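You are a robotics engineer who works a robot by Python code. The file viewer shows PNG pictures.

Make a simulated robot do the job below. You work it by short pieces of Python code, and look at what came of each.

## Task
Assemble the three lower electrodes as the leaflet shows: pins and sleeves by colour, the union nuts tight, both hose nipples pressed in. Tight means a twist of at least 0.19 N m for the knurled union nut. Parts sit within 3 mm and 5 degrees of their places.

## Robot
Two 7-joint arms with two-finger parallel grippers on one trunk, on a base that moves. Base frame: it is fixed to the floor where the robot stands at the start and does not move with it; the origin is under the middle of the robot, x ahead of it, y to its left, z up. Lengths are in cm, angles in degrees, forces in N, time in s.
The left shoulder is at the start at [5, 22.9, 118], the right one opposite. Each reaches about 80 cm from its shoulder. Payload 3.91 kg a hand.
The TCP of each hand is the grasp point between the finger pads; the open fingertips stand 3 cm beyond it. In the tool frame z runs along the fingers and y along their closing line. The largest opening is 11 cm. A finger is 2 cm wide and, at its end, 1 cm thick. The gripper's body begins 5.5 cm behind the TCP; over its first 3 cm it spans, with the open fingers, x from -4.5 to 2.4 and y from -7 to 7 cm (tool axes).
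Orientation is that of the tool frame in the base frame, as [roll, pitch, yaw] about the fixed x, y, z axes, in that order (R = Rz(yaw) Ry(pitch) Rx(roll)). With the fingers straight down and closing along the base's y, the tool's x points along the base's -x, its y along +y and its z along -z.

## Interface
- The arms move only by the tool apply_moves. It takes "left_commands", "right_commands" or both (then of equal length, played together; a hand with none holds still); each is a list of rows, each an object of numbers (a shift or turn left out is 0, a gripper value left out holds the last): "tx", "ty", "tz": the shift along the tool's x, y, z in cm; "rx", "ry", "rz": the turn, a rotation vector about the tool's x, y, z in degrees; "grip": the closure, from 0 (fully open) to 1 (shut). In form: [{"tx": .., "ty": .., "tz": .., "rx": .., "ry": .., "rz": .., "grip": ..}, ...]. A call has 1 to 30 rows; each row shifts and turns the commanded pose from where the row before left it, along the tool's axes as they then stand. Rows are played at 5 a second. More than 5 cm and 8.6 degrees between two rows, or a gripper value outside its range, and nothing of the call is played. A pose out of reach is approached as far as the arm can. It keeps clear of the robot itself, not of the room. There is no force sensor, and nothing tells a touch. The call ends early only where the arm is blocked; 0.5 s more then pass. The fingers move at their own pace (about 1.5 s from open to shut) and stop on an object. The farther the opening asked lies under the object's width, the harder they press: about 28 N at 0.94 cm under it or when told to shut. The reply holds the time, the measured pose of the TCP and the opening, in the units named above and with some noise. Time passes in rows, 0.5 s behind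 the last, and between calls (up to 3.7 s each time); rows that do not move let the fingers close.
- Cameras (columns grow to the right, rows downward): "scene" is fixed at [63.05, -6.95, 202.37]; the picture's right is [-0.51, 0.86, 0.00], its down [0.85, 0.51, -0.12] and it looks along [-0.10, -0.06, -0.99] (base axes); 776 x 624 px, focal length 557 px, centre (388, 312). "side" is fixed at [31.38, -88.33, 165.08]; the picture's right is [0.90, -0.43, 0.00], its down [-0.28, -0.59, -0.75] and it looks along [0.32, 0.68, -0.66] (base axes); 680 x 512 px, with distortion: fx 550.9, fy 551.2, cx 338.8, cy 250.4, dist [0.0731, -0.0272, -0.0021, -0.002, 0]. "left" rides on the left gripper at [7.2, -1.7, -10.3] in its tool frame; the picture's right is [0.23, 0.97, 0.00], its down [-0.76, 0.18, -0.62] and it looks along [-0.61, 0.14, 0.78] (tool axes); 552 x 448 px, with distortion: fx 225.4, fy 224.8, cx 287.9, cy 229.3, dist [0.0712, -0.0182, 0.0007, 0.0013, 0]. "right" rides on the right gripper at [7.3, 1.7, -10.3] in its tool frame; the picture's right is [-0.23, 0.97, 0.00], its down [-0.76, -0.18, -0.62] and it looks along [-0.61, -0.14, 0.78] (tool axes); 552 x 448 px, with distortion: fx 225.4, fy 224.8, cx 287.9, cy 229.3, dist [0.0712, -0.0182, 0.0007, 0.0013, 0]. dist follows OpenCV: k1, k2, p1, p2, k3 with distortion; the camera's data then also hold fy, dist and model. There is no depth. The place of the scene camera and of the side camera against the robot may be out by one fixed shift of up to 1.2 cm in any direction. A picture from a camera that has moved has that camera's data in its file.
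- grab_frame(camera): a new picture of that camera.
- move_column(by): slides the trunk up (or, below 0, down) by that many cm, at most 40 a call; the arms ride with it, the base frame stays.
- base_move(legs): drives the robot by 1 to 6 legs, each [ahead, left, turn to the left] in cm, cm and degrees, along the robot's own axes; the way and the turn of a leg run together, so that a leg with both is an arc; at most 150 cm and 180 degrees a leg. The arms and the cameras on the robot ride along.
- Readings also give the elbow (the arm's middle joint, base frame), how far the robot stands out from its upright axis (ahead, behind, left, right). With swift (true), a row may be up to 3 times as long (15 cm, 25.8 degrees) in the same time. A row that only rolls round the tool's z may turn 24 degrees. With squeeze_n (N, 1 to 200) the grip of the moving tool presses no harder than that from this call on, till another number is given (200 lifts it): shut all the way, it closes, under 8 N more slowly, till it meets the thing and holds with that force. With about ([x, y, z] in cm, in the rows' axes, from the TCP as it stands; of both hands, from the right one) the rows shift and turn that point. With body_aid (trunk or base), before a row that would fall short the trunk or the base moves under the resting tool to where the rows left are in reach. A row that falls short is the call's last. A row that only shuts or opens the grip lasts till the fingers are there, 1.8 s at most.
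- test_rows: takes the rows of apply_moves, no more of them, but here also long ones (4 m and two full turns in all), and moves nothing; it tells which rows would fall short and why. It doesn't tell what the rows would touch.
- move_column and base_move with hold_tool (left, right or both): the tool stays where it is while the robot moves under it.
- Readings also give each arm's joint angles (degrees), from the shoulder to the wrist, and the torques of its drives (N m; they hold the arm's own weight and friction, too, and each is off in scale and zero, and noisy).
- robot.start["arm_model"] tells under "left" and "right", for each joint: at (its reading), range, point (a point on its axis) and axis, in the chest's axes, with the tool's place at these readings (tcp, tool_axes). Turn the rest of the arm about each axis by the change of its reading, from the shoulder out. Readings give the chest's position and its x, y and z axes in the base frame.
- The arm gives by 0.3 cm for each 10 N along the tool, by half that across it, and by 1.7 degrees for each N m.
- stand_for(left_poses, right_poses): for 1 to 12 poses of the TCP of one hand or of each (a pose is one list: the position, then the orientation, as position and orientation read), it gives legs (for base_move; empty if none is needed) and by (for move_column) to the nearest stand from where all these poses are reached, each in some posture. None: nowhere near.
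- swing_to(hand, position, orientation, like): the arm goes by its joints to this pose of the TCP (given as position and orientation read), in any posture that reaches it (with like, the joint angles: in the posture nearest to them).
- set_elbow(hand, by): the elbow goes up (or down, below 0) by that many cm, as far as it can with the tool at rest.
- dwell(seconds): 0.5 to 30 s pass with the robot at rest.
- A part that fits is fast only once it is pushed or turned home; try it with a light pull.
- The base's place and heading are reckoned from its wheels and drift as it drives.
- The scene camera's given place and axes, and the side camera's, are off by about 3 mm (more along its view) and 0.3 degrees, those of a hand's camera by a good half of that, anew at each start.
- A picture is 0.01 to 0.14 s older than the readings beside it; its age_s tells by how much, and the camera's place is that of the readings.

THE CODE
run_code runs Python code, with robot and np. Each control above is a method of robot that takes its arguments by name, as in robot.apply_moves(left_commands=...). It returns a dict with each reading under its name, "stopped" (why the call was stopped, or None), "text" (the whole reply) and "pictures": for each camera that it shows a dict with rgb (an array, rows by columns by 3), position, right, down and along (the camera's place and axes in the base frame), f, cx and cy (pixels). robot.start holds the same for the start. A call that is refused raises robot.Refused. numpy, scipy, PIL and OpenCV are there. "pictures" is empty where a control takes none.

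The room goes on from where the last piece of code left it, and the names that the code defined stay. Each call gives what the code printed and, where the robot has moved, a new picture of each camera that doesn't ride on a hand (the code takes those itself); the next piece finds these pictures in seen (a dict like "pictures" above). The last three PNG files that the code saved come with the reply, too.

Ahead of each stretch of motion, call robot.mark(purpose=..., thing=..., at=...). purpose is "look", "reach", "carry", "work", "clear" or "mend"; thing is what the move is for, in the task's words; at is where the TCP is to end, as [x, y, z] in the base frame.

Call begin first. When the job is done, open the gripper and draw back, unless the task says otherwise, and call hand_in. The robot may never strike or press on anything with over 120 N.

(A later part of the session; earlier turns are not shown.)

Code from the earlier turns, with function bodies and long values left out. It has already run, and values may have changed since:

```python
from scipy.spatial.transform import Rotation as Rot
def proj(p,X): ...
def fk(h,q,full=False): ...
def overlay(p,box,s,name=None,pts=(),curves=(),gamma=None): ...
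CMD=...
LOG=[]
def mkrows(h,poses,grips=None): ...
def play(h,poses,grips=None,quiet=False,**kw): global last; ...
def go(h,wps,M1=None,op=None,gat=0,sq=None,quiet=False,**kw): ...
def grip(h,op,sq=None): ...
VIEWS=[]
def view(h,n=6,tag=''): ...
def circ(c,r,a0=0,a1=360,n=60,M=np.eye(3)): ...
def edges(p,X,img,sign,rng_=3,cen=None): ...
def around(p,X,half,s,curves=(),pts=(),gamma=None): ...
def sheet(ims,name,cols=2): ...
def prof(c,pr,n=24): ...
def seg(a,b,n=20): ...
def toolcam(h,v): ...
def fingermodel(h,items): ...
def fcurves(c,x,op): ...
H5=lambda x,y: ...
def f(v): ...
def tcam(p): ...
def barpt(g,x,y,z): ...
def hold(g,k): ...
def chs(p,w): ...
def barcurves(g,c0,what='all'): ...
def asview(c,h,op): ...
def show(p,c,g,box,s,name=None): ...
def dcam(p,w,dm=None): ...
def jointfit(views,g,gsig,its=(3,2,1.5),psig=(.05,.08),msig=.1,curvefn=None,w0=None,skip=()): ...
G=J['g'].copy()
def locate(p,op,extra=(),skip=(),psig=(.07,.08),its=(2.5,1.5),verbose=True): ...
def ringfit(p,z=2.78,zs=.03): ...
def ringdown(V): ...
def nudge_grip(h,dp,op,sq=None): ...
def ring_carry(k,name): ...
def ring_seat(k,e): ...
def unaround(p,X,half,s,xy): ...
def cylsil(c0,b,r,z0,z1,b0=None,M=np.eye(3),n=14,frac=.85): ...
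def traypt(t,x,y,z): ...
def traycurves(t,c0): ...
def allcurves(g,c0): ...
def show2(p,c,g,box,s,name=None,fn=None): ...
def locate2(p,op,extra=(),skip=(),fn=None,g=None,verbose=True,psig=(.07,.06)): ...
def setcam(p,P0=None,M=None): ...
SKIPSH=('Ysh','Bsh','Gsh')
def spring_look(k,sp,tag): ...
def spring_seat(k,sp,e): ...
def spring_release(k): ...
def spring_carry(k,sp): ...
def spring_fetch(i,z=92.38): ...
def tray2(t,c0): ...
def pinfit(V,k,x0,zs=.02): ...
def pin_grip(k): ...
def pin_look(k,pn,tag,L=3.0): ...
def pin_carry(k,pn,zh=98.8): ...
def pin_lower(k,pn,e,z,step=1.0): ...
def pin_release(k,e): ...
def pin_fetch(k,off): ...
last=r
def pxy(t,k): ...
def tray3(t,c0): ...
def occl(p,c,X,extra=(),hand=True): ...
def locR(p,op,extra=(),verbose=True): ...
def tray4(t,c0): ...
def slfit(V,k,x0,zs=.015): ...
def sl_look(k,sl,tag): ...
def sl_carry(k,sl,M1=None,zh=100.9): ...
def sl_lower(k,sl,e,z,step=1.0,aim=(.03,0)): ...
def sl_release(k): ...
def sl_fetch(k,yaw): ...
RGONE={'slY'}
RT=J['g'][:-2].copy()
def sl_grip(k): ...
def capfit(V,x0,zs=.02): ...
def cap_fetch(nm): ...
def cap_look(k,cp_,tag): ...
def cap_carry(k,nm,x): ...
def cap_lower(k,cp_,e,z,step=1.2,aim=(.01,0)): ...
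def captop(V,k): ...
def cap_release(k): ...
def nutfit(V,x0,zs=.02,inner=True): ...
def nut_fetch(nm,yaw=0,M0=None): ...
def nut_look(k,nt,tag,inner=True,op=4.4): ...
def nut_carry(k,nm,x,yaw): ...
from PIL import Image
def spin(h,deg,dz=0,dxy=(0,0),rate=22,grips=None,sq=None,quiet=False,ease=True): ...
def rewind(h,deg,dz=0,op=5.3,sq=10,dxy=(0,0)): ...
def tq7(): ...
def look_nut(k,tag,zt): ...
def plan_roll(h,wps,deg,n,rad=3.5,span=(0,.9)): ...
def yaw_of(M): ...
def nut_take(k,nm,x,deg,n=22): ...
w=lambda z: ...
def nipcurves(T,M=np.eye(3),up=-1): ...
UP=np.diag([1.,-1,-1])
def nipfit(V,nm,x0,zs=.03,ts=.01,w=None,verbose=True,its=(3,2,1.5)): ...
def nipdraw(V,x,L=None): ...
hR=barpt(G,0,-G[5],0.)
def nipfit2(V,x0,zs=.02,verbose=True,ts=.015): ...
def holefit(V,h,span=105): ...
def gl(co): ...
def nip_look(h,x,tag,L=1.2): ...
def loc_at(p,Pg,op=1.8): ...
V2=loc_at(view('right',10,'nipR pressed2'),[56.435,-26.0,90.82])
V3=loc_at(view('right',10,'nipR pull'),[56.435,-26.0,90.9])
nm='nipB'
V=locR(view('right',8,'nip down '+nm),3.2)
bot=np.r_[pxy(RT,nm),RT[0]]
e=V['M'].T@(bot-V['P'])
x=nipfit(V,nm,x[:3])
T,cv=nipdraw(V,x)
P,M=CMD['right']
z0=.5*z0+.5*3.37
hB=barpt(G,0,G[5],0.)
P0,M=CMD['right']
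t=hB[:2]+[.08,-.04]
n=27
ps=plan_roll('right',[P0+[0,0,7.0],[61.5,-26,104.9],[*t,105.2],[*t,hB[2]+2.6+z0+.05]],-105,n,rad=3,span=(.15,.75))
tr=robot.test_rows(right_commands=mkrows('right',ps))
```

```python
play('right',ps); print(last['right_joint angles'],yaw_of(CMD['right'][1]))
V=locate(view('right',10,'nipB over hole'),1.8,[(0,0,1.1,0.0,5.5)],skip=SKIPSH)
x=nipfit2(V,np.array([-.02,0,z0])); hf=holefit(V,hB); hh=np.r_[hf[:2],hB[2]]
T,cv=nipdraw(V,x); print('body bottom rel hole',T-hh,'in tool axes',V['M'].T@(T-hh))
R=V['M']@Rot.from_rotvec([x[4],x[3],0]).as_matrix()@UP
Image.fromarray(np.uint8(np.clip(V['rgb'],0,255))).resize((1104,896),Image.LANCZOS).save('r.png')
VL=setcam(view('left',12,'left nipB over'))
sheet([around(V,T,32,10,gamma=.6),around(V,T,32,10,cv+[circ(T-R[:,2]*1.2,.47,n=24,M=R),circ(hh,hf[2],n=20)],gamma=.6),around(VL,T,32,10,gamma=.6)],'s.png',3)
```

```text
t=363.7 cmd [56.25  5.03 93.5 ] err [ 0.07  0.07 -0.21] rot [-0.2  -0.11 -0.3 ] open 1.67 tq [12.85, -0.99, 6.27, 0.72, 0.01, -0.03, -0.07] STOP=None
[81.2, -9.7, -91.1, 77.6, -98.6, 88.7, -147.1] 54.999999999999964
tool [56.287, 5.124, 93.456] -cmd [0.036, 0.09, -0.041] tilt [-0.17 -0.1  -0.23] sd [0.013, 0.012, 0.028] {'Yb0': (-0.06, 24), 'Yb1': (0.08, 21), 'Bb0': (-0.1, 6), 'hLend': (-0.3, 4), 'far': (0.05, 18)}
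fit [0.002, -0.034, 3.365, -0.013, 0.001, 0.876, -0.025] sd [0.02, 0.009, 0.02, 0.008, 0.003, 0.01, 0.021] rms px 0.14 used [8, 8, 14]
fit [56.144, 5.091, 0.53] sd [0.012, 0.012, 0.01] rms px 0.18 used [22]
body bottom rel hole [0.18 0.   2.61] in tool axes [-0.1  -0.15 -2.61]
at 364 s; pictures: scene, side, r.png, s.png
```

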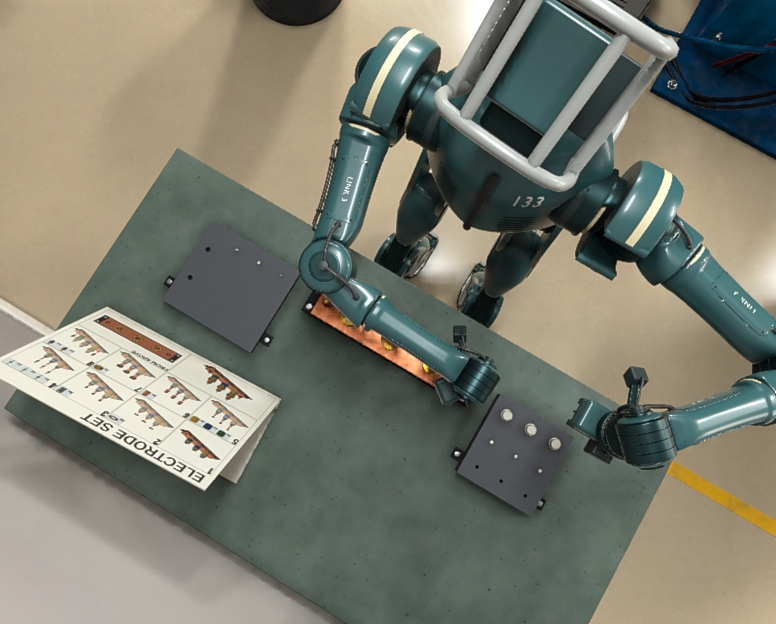

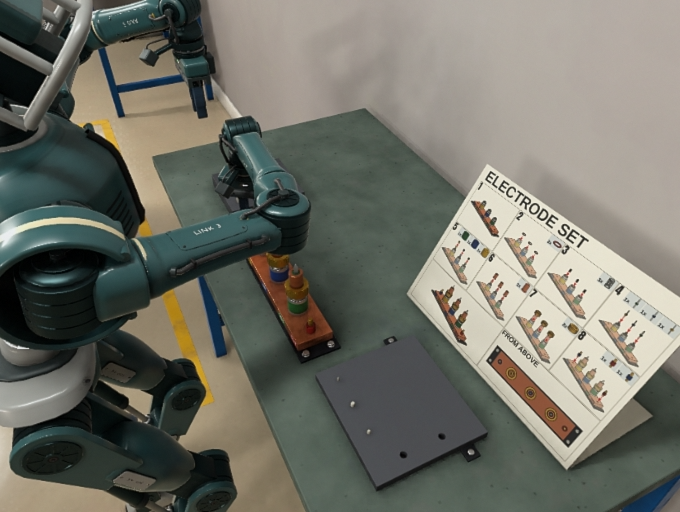

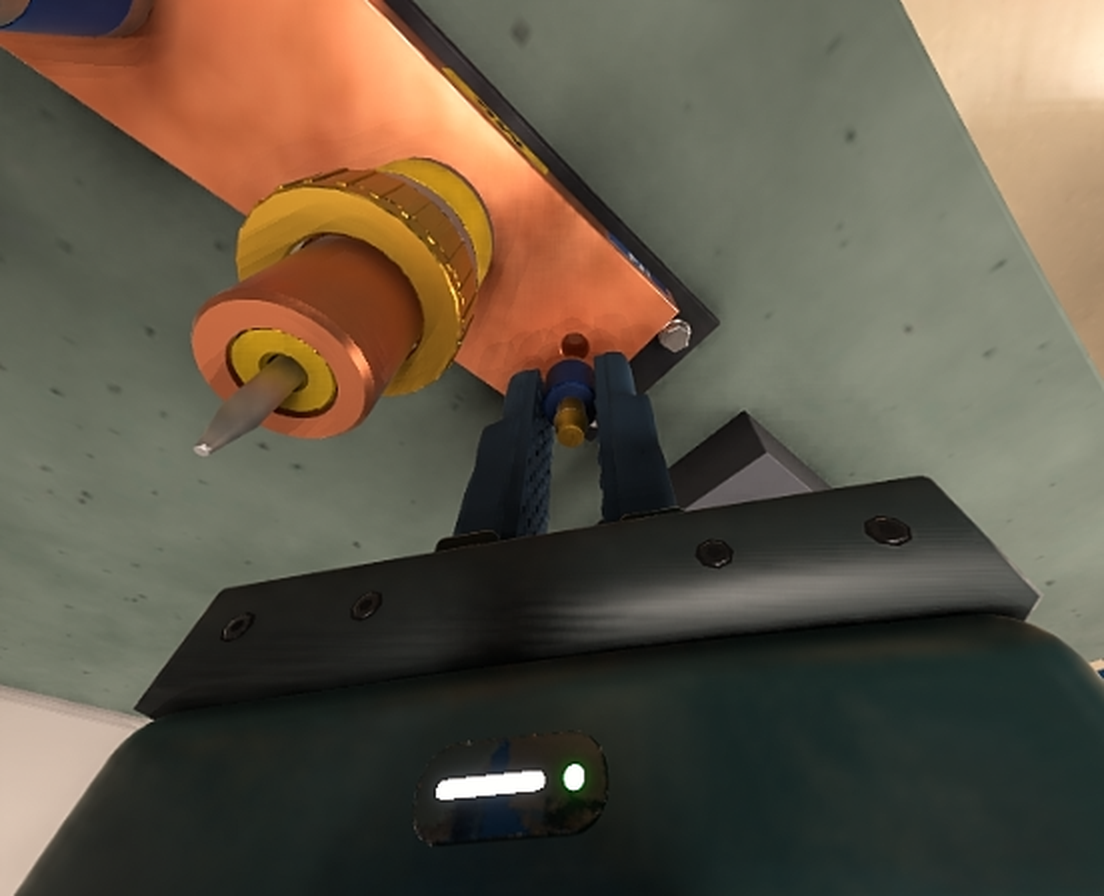

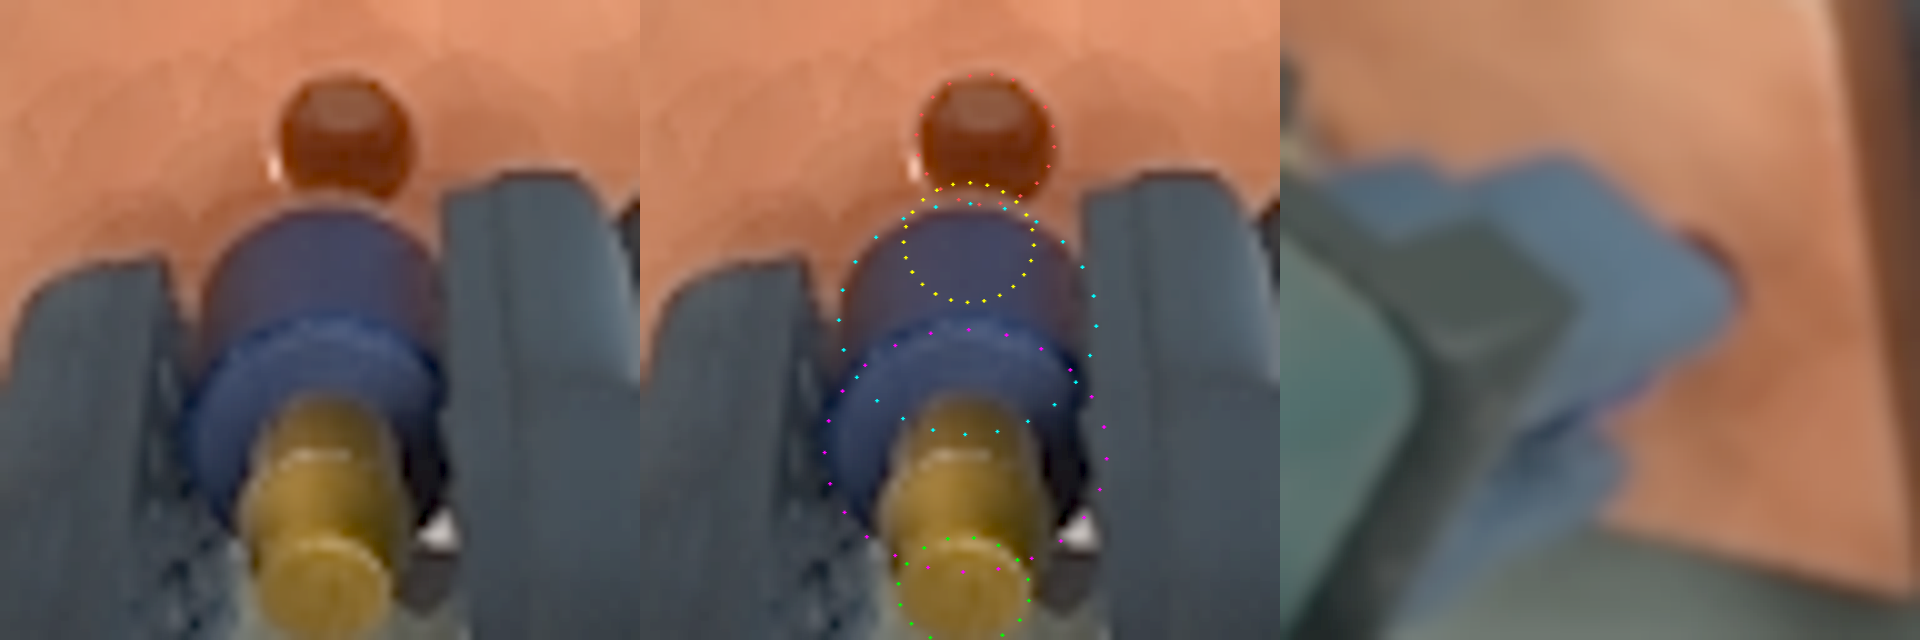

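```python
P,M=CMD['right']
go('right',[P+M@[.11,.14,0]+[0,0,-1.08]],n=3)
V,T,ims=nip_look(hh,x,'nipB at hole'); sheet(ims,'s.png',2)
```

```text
t=364.6 cmd [56.07  5.02 92.42] err [ 0.09  0.12 -0.31] rot [-0.11  0.2  -0.5 ] open 1.67 tq [13.07, -2.09, 6.23, 0.79, -0.03, -0.04, -0.03] STOP=None
tool [56.09, 5.134, 92.42] -cmd [0.016, 0.11, 0.004] tilt [-0.12  0.08 -0.33] sd [0.014, 0.011, 0.031] {'Yb0': (-0.12, 24), 'Yb1': (0.25, 22), 'Bb0': (0.04, 6), 'far': (0.27, 16)}
body bottom rel model hole [-0.03  0.01  1.57] tool axes [ 0.01  0.03 -1.57]
at 365 s; pictures: scene, side, s.png
```

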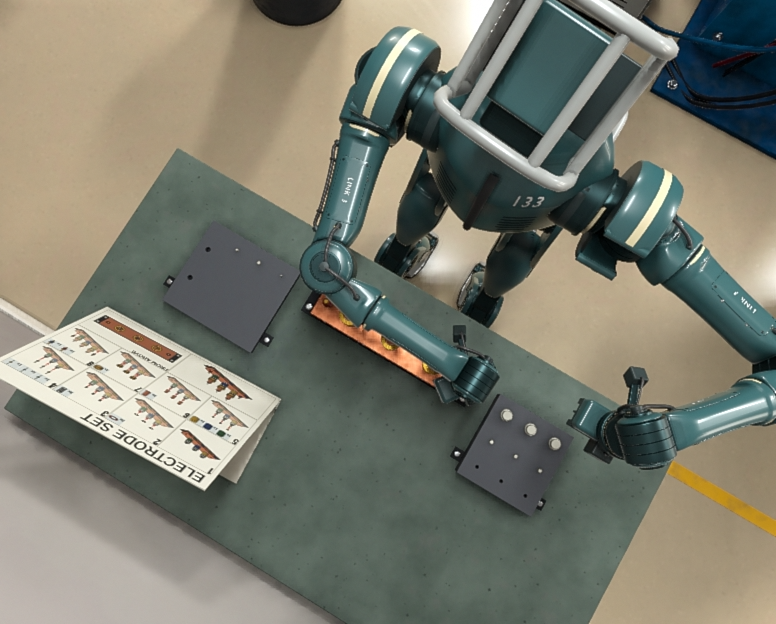

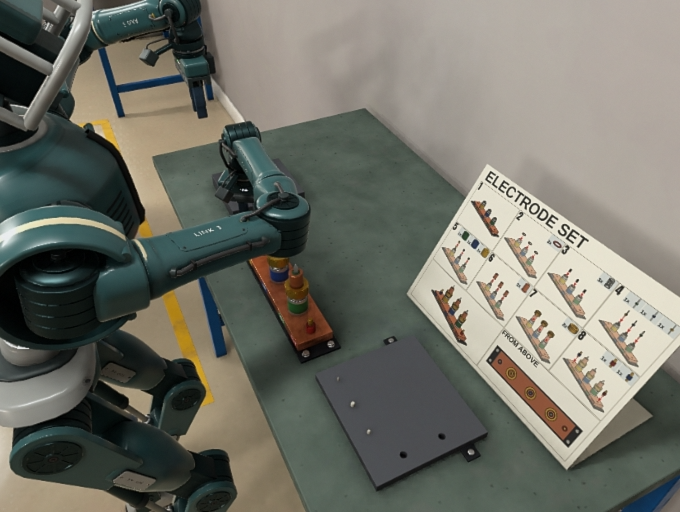

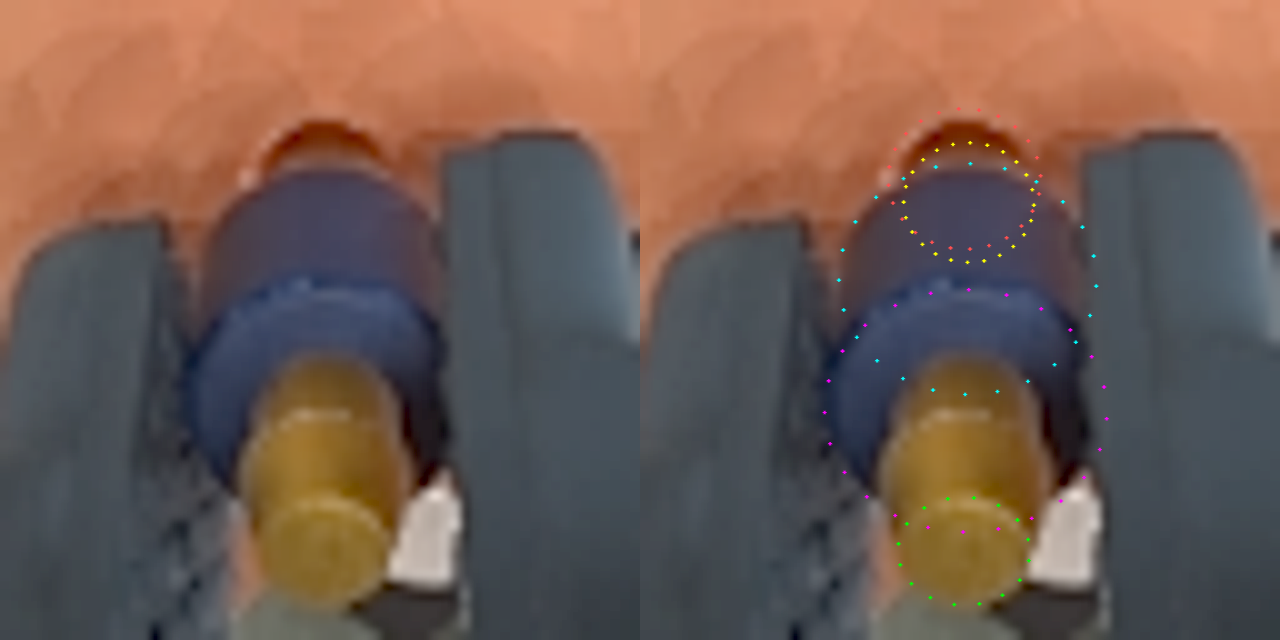

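```python
P,M=CMD['right']; d=M@[-.05,-.025,0]; t0=last['right_joint torques'][0]; off0=last['right_position'][2]-P[2]
play('right',[(P+d+[0,0,z],M) for z in (-.1,-.35,-.6,-.78)])
V0,T,ims=nip_look(hh,x,'nipB entering')
if last['right_position'][2]-CMD['right'][0][2]<off0+.18 and last['right_joint torques'][0]>t0-1.2:
    robot.mark(purpose='work',thing='press the blue hose nipple in',at=[hB[0],hB[1],hB[2]+x[2]])
    P,M=CMD['right']; gap=T[2]-hB[2]; zn=P[2]-gap
    play('right',[(P+[0,0,z],M) for z in (-.25,-.6,-.95,-1.3,-gap-.8,-gap-1.0)])
    V2=loc_at(view('right',10,'nipB pressed'),[V0['P'][0],V0['P'][1],hB[2]+x[2]])
    ims+=[overlay(v,(254,163,318,227),10,gamma=.6) for v in (V0,V2)]
sheet(ims,'s.png',2)
```

```text
t=365.7 cmd [56.12  5.05 91.64] err [ 0.12 -0.03 -0.13] rot [ 0.08 -0.06 -0.4 ] open 1.67 tq [11.41, -2.1, 5.05, 0.93, 0.34, 0.18, -0.04] STOP=None
tool [56.164, 5.139, 91.737] -cmd [0.041, 0.087, 0.1] tilt [-0.02 -0.1  -0.28] sd [0.013, 0.01, 0.027] {'Yb0': (-0.08, 24), 'Yb1': (0.28, 22), 'Bb0': (-0.26, 5), 'hLend': (-0.36, 4), 'far': (0.28, 14)}
body bottom rel model hole [0.05 0.03 0.89] tool axes [-0.05 -0.03 -0.89]
at 366 s; pictures: scene, side, s.png
```

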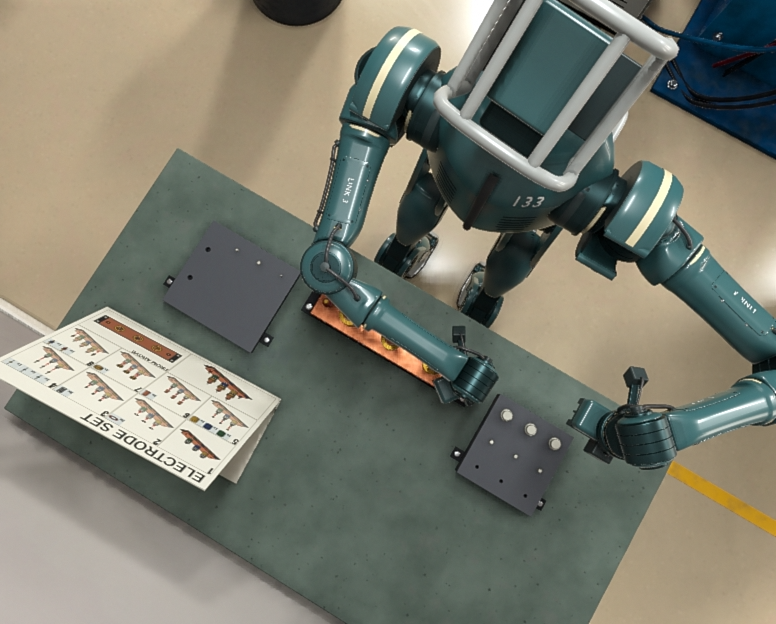

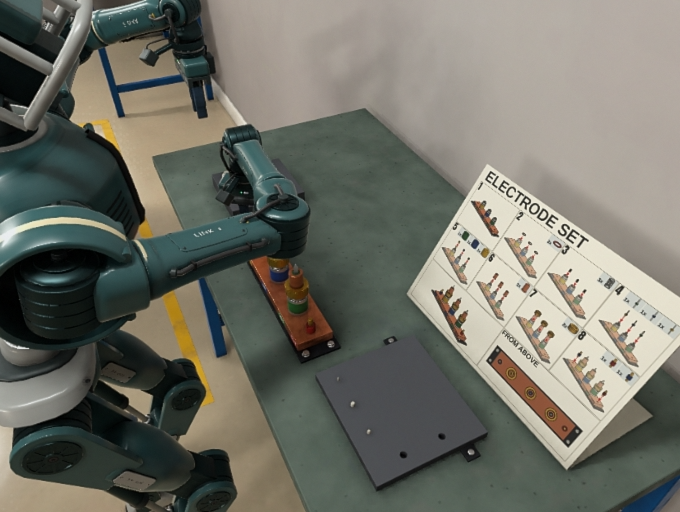

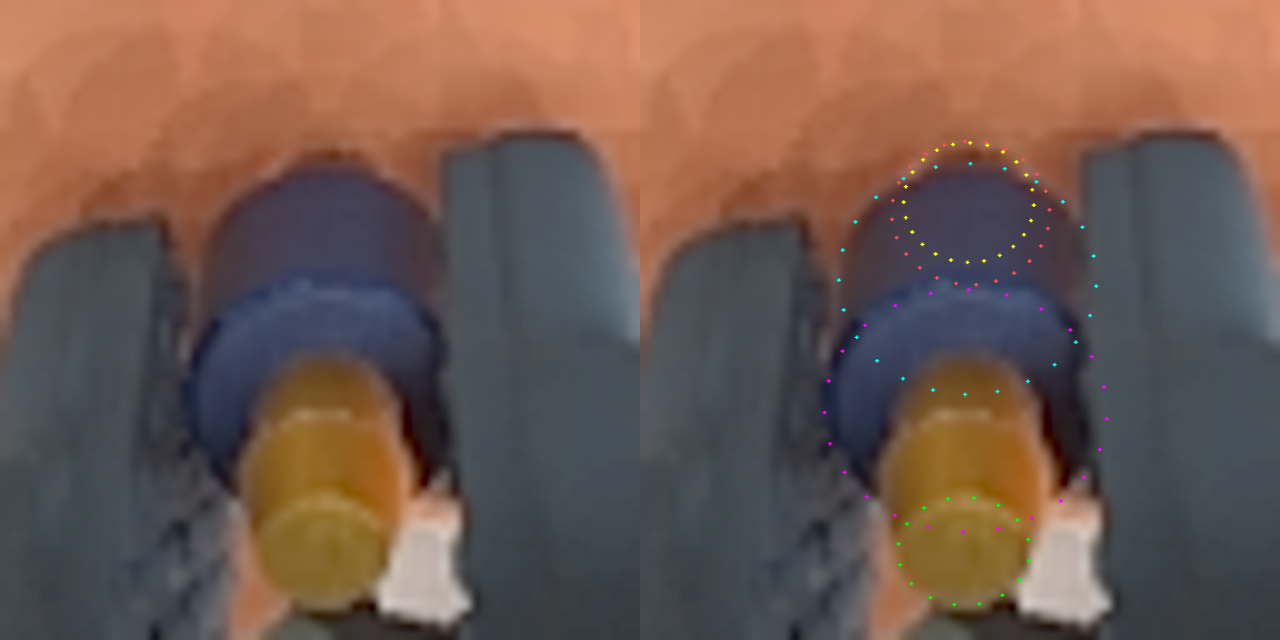

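```python
def extF(r0,r1,zt=4.4):
    q=r1['right_joint angles']; Pp,Mm,pts,axs=fk('right',q,True); X=Pp+Mm[:,2]*zt
    J=np.array([np.cross(a,X-p)/100 for a,p in zip(axs,pts)])
    dt=np.array(r1['right_joint torques'])-np.array(r0['right_joint torques']); sg=np.array([.3,.45,.25,.15,.05,.05,.05])
    F,*_=np.linalg.lstsq(J/sg[:,None],-dt/sg,rcond=None); return F,Mm.T@F,dt+J@F
Ls=[l[3] for l in LOG if l[0]=='right']
print('blue',*extF(Ls[-2],Ls[-1]))
ix=[i for i,l in enumerate(Ls) if abs(l['clock']-350.4)<.01][0]
print('red entering',*extF(Ls[ix-1],Ls[ix]))
for k in (1,2,3): print('red',*extF(Ls[ix],Ls[ix+k],3.3))
vs={v['tag']:v for v in VIEWS}
VL=setcam(view('left',12,'left nipB entering'))
sheet([overlay(vs[t],(266,168,306,208),15,gamma=.6) for t in ('nipR at hole','nipR entering','nipR pressed2','nipB at hole','nipB entering')]+[around(VL,hB,20,15,gamma=.6)],'s.png',3)
```

```text
blue [1.56 0.87 3.41] [-1.62 -0.77 -3.41] [-0.05  0.    0.09 -0.1   0.01  0.   -0.01]
red entering [-0.44 -0.08  1.38] [-0.32 -0.32 -1.38] [ 0.12  0.39 -0.16  0.09 -0.01 -0.01  0.07]
red [-1.76 -1.5  14.  ] [ -2.22  -0.55 -14.  ] [-0.16 -0.66  0.01  0.14 -0.03  0.02 -0.02]
red [-3.21 -2.78 23.06] [ -4.08  -0.96 -23.07] [-0.16 -0.51 -0.07  0.24 -0.05  0.02 -0.01]
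red [ 2.11  1.41 -7.04] [2.34 0.89 7.05] [ 0.11  0.4   0.14 -0.28  0.05 -0.01 -0.02]
at 366 s; pictures: s.png
```

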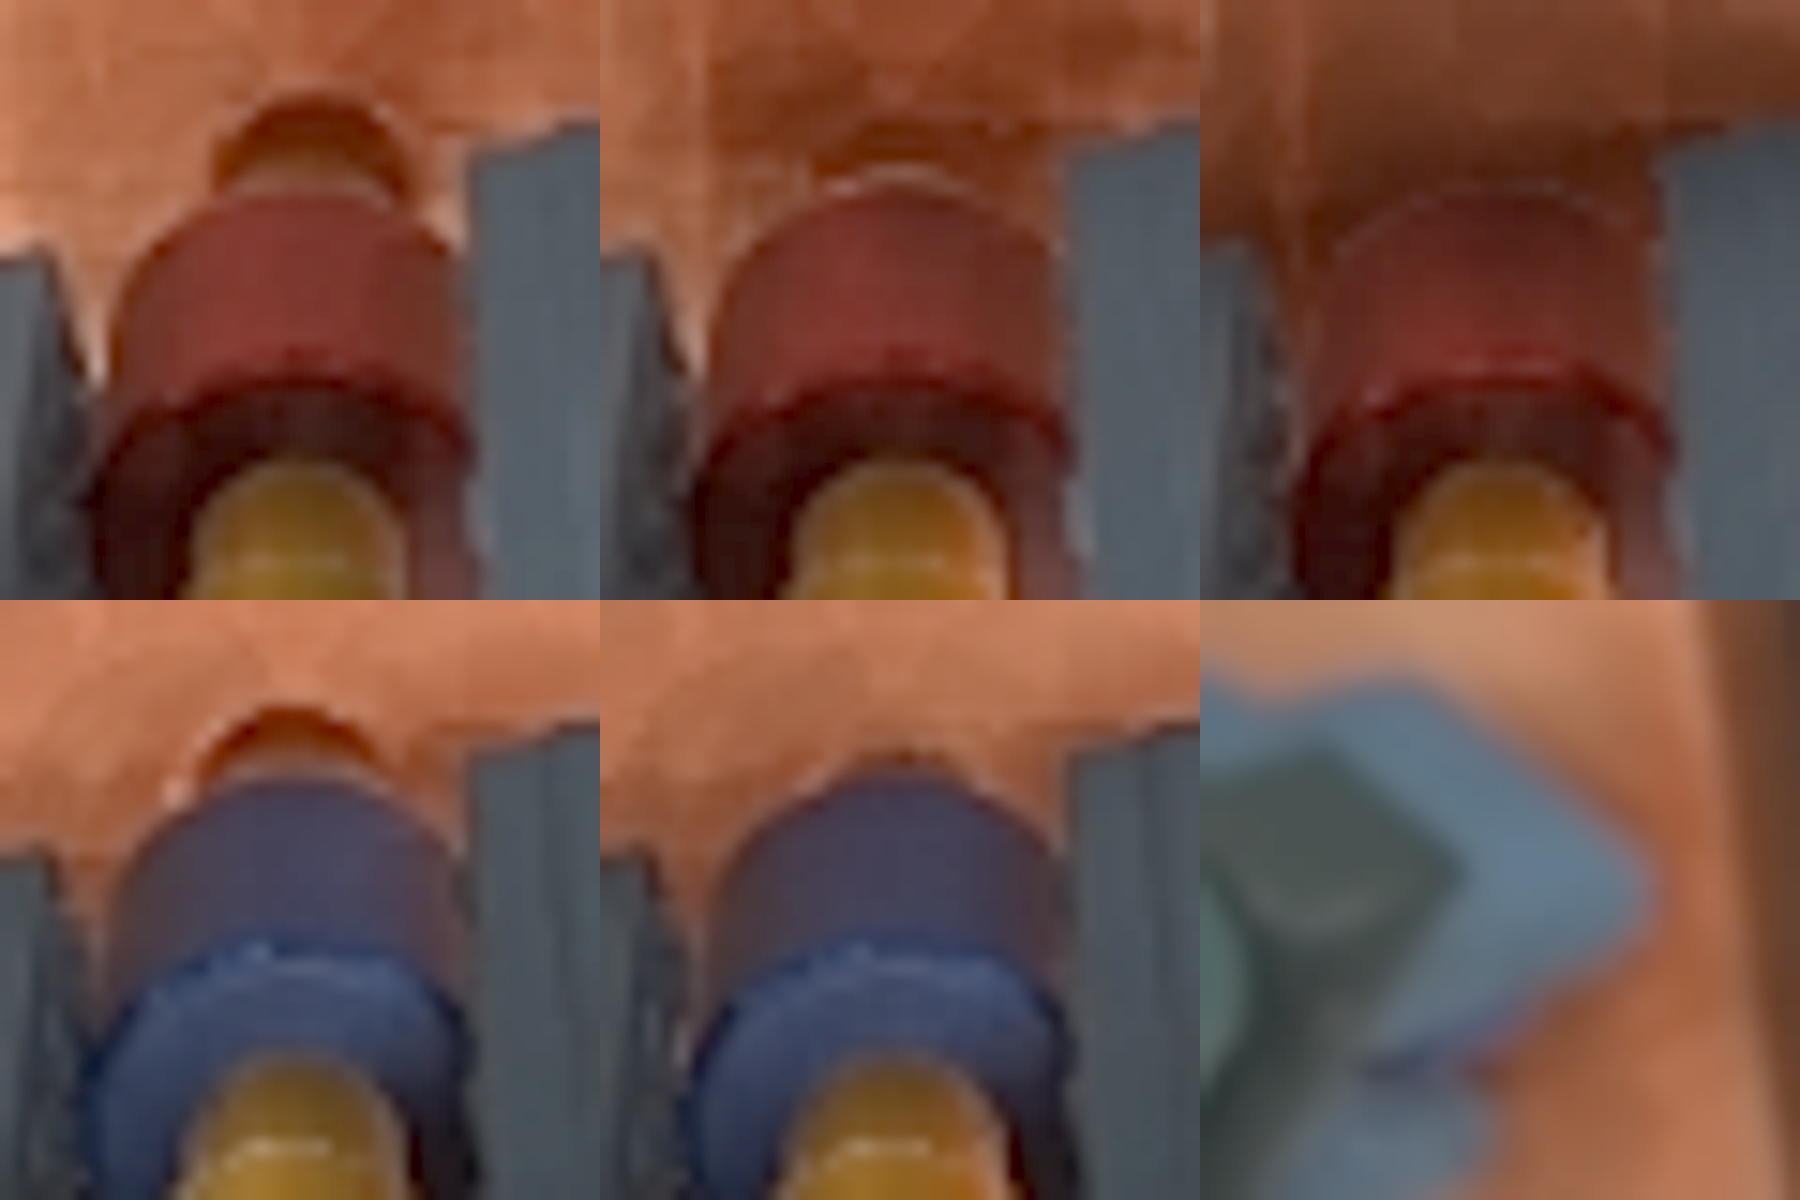

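```python
robot.mark(purpose='work',thing='press the blue hose nipple in',at=[hB[0],hB[1],hB[2]+x[2]])
rfree=Ls[-2]; P,M=CMD['right']; d=M@[-.04,-.02,0]
play('right',[(P+d+[0,0,z],M) for z in (-.05,-.2,-.35)])
print(*extF(rfree,last))
V0,T,ims=nip_look(hh,x,'nipB entering2'); sheet(ims,'s.png',2)
```

```text
t=366.6 cmd [56.16  5.07 91.29] err [ 0.09  0.11 -0.25] rot [-0.14 -0.02 -0.3 ] open 1.67 tq [12.45, -2.14, 6.08, 0.74, 0.07, 0.06, -0.03] STOP=None
[0.42 0.38 0.84] [-0.55 -0.12 -0.84] [-0.21 -0.1   0.2  -0.11  0.01  0.01  0.  ]
tool [56.186, 5.164, 91.24] -cmd [0.024, 0.091, -0.047] tilt [-0.14 -0.06 -0.23] sd [0.013, 0.01, 0.026] {'Yb0': (-0.13, 24), 'Yb1': (0.23, 23), 'Bb0': (-0.16, 5), 'hLend': (-0.45, 4), 'far': (0.07, 13)}
body bottom rel model hole [0.07 0.04 0.39] tool axes [-0.08 -0.04 -0.39]
at 367 s; pictures: scene, side, s.png
```

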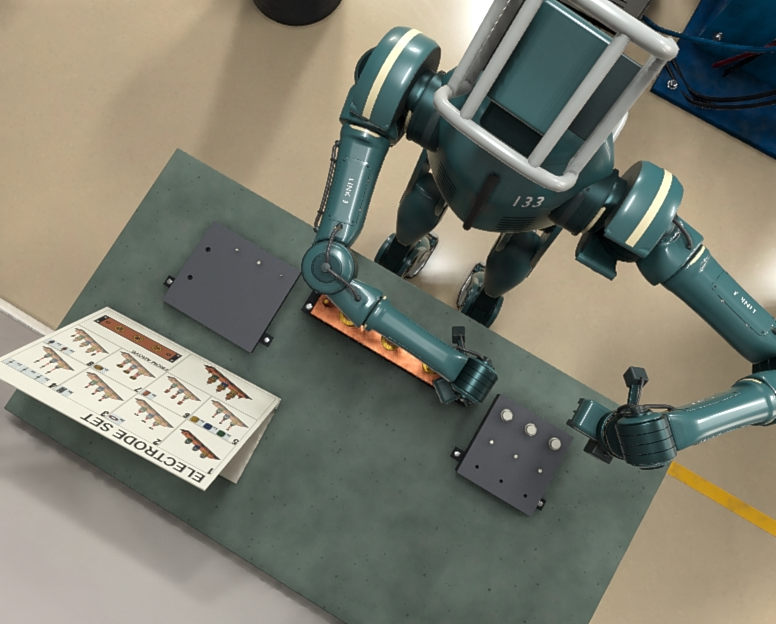

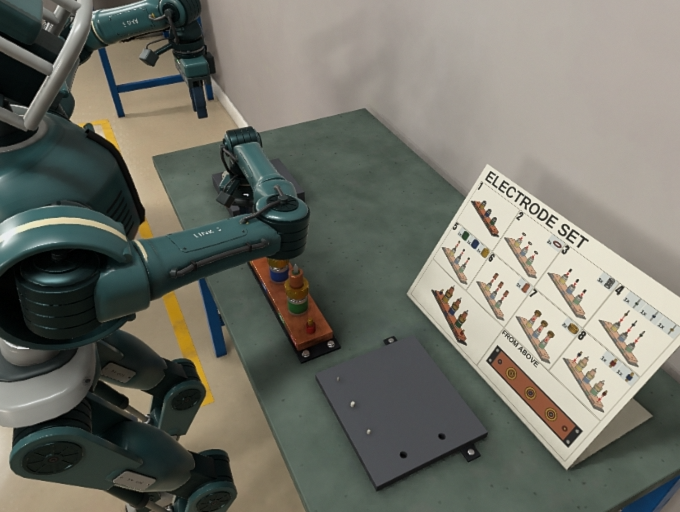

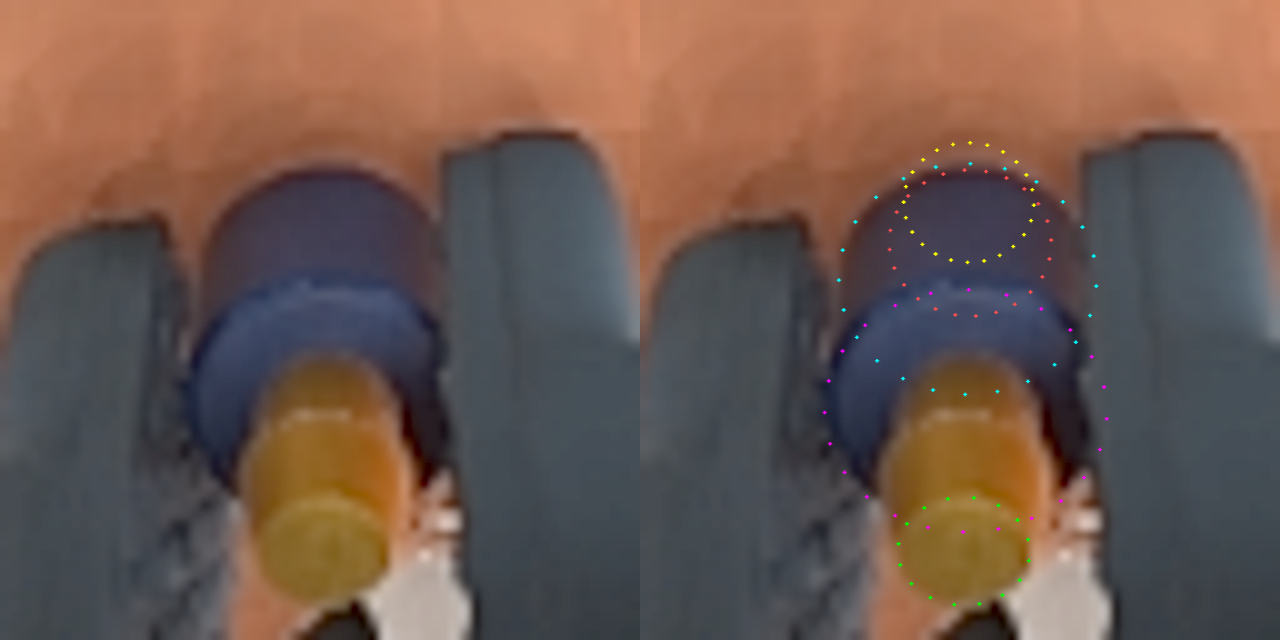

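```python
P,M=CMD['right']; gap=T[2]-hB[2]; zn=P[2]-gap; rfree=dict(last)
play('right',[(P+[0,0,z],M) for z in (-.25,-.6,-.95,-1.25,-gap-1.03)]); print(*extF(rfree,last,3.3))
V2=loc_at(view('right',10,'nipB pressed'),[V0['P'][0],V0['P'][1],hB[2]+x[2]]); print('collar above bar',V2['P'][2]-x[2]-hB[2])
ims=[overlay(v,(130,60,330,260),3,gamma=.7) for v in (V0,V2)]
if V2['P'][2]-x[2]-hB[2]<.1:
    robot.mark(purpose='work',thing='light pull on the blue hose nipple',at=[hB[0],hB[1],hB[2]+x[2]])
    zs=V2['P'][2]+.05
    play('right',[(np.r_[P[:2],z],M) for z in (zs-.45,zs+.05,zs+.26)]); print(*extF(rfree,last,3.3))
    V3=loc_at(view('right',10,'nipB pull'),[V0['P'][0],V0['P'][1],hB[2]+x[2]+.1]); print('collar above bar',V3['P'][2]-x[2]-hB[2])
    ims+=[overlay(V3,(130,60,330,260),3,gamma=.7)]+[overlay(v,(256,165,316,225),10,gamma=.6) for v in (V0,V2,V3)]
sheet(ims,'s.png',3)
```

```text
t=367.8 cmd [56.16  5.07 89.86] err [0.14 0.16 0.66] rot [ 0.11 -0.2  -0.5 ] open 1.66 tq [5.51, -1.89, 0.01, 0.23, 0.28, -0.36, -0.09] STOP=None
[ 0.89 -1.9  20.77] [  1.03  -1.88 -20.77] [ 0.22 -0.19 -0.26  0.15 -0.02 -0.   -0.06]
tool [56.193, 5.181, 90.799] -cmd [0.045, 0.04, -0.158] tilt [ 0.06 -0.19 -0.35] sd [0.017, 0.01, 0.045] {'Yb0': (-0.26, 24), 'Yb1': (0.22, 23), 'far': (0.11, 12)}
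collar above bar -0.0488410343756982
t=368.6 cmd [56.16  5.07 91.11] err [ 0.15  0.16 -0.59] rot [ 0.02 -0.14 -0.5 ] open 1.66 tq [14.63, -3.68, 7.62, 1.91, 0.61, 0.27, 0.02] STOP=None
[ 2.51  0.84 -7.41] [-2.14 -1.53  7.41] [ 0.5  -0.43 -0.45  0.08 -0.   -0.01  0.05]
tool [56.194, 5.185, 90.808] -cmd [0.049, 0.043, -0.283] tilt [ 0.01 -0.14 -0.36] sd [0.016, 0.01, 0.045] {'Yb0': (-0.24, 24), 'Yb1': (0.18, 23), 'far': (0.02, 12)}
collar above bar -0.04021373082959201
at 369 s; pictures: scene, side, s.png
```

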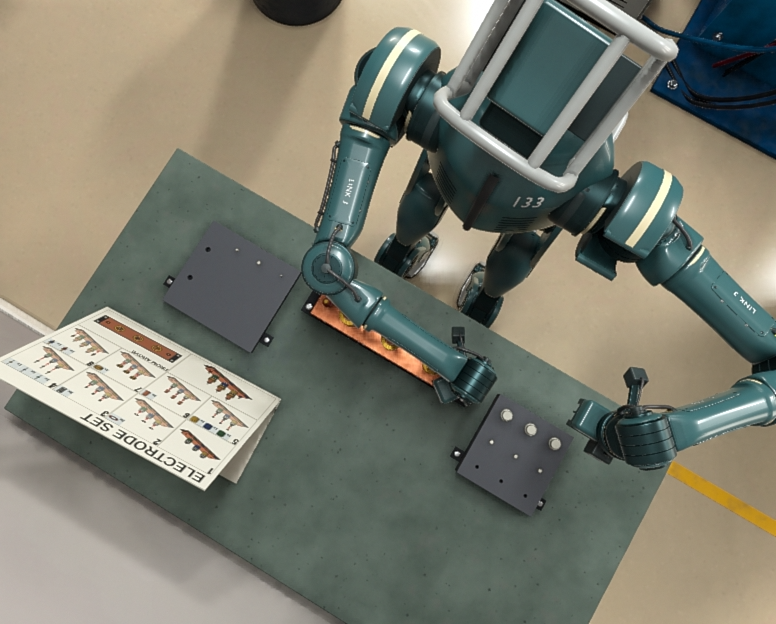

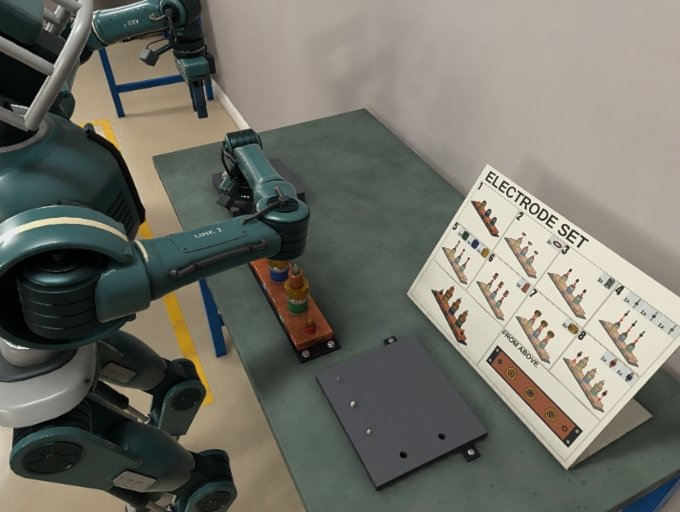

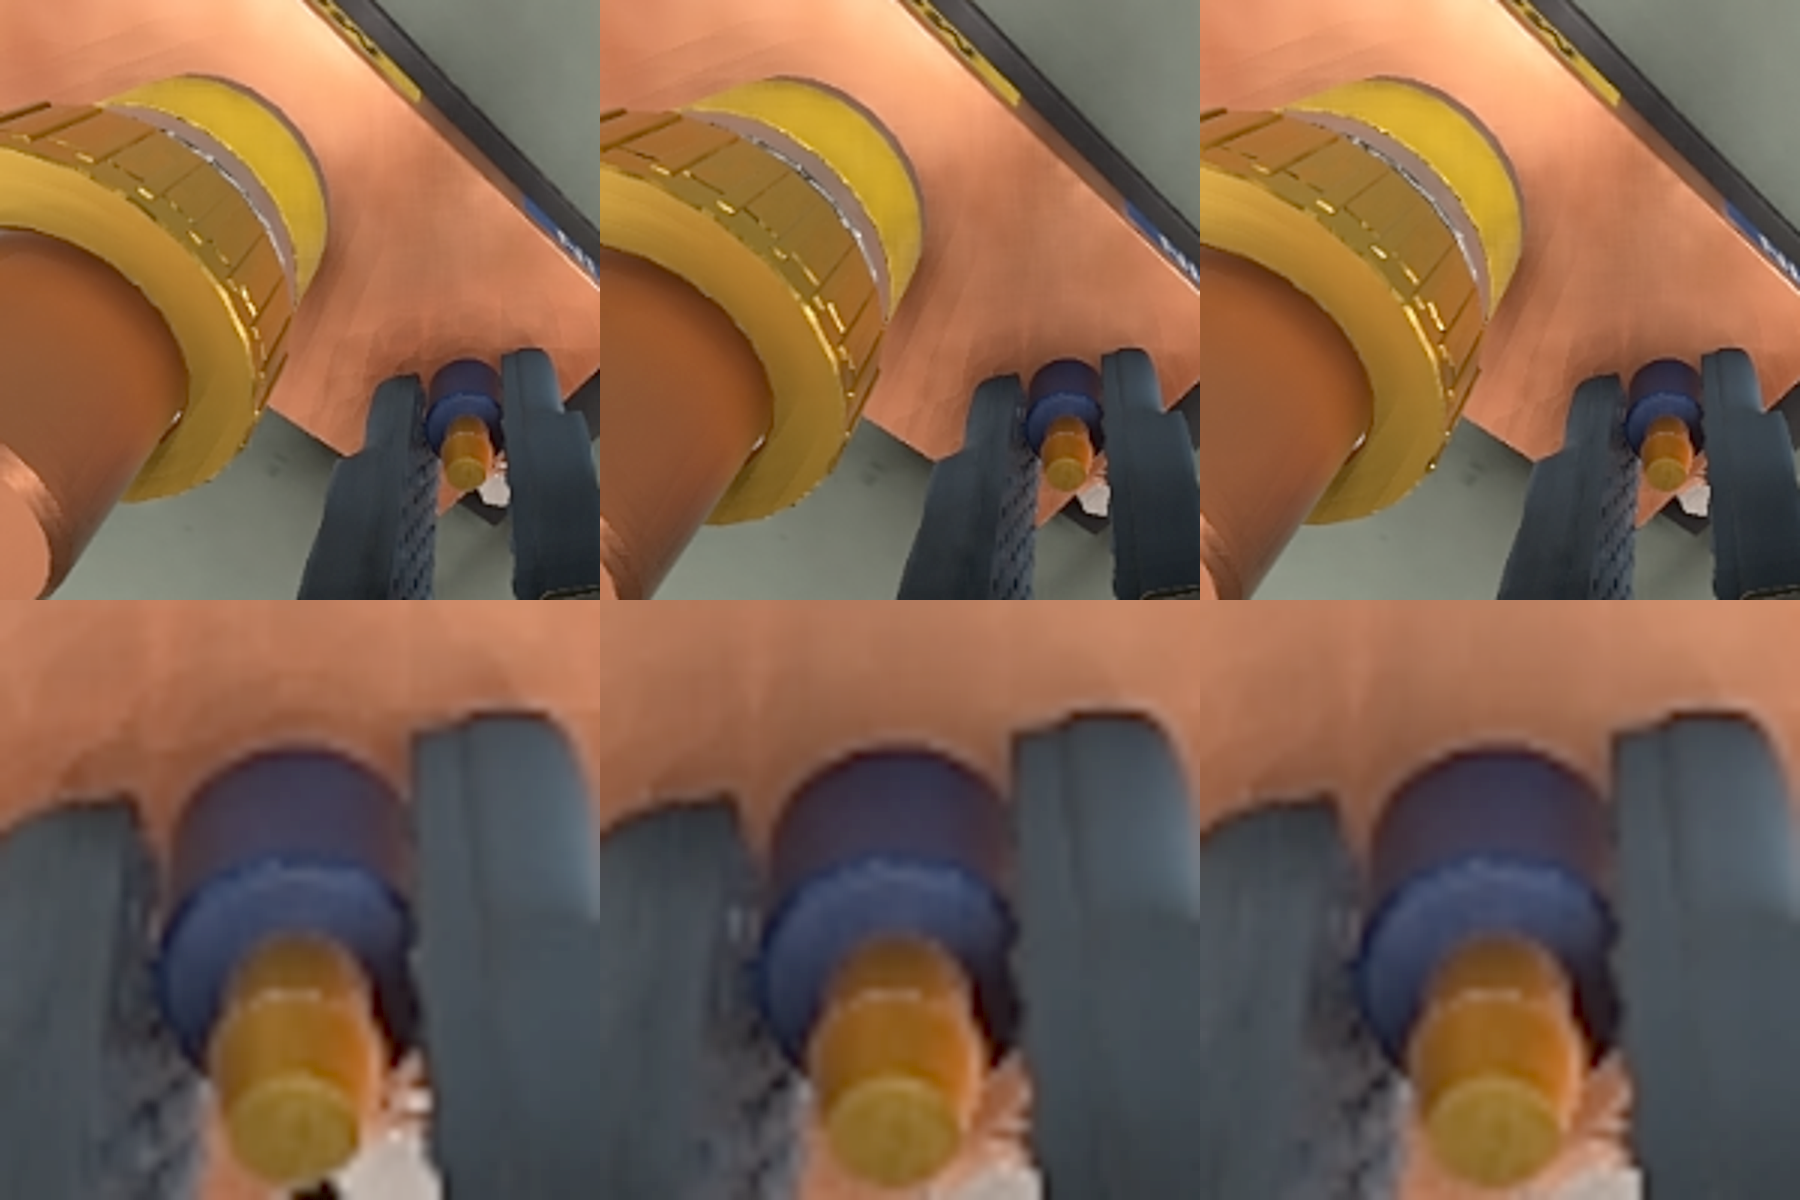

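```python
P,M=CMD['right']
robot.mark(purpose='clear',thing='blue hose nipple and the finished electrode set',at=[52,-10.4,113])
grip('right',3.2)
n=13; ps=plan_roll('right',[[P[0],P[1],108],[52,-10.4,113]],55,n,rad=5,span=(.35,1))
gr=[None]*n; gr[7]=0.0
print(np.round([p for p,_ in ps],1).tolist())
play('right',ps,gr); print(yaw_of(CMD['right'][1]))
V=locate(view('right',12,'final'),max(last['right_opening'],9),skip=SKIPSH)
cv=[]
for k in 'YBG':
    b=hold(G,k); cv+=[circ(b+[0,0,6.62],2.15,n=30),circ(b+[0,0,9.67],1.23,n=20),(b+[0,0,11.6])[None]]
for h_ in (hR,hB): cv+=[circ(h_,.88,n=14),circ(h_+[0,0,3.22],.375,n=10)]
c=proj(V,hold(G,'B')+[0,0,5])[0].round().astype(int); print(c)
bx=(c[0]-160,c[1]-80,c[0]+160,c[1]+80)
sheet([overlay(V,bx,5,gamma=.8),overlay(V,bx,5,curves=[proj(V,q) for q in cv],gamma=.8)],'s.png',1)
```

```text
t=369.3 cmd [56.16  5.07 91.11] err [-0.    0.08 -0.22] rot [ 0.02 -0.14 -0.5 ] open 3.19 tq [13.1, -2.05, 6.07, 0.66, 0.06, 0.05, -0.08] STOP=None
[[56.2, 5.1, 91.6], [56.2, 5.1, 93.2], [56.2, 5.1, 95.7], [56.2, 5.1, 99.0], [56.2, 5.1, 102.3], [56.1, 4.7, 105.6], [55.6, 2.8, 108.3], [54.8, -0.1, 109.7], [54.0, -3.1, 110.6], [53.1, -6.2, 111.6], [52.5, -8.5, 112.4], [52.1, -9.9, 112.8], [52.0, -10.4, 113.0]]
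t=372.3 cmd [ 52.  -10.4 113. ] err [ 0.07  0.2  -0.42] rot [ 0.1 -0.  -0.3] open 10.98 tq [11.54, -0.11, 5.51, -1.96, 0.02, 0.11, -0.07] STOP=None
-3.0902676012855786e-14
tool [51.942, -10.251, 112.892] -cmd [-0.058, 0.149, -0.108] tilt [ 0.11 -0.   -0.15] sd [0.033, 0.034, 0.038] {'Yb0': (0.23, 24), 'Yb1': (0.07, 21), 'Bb0': (-0.38, 24), 'Bb1': (0.69, 23), 'Gb0': (-0.4, 24), 'Gb1': (0.35, 23), 'hLend': (0.04, 14), 'hRend': (-0.05, 12), 'far': (0.12, 40)}
[292 158]
at 372 s; pictures: scene, side, s.png
```

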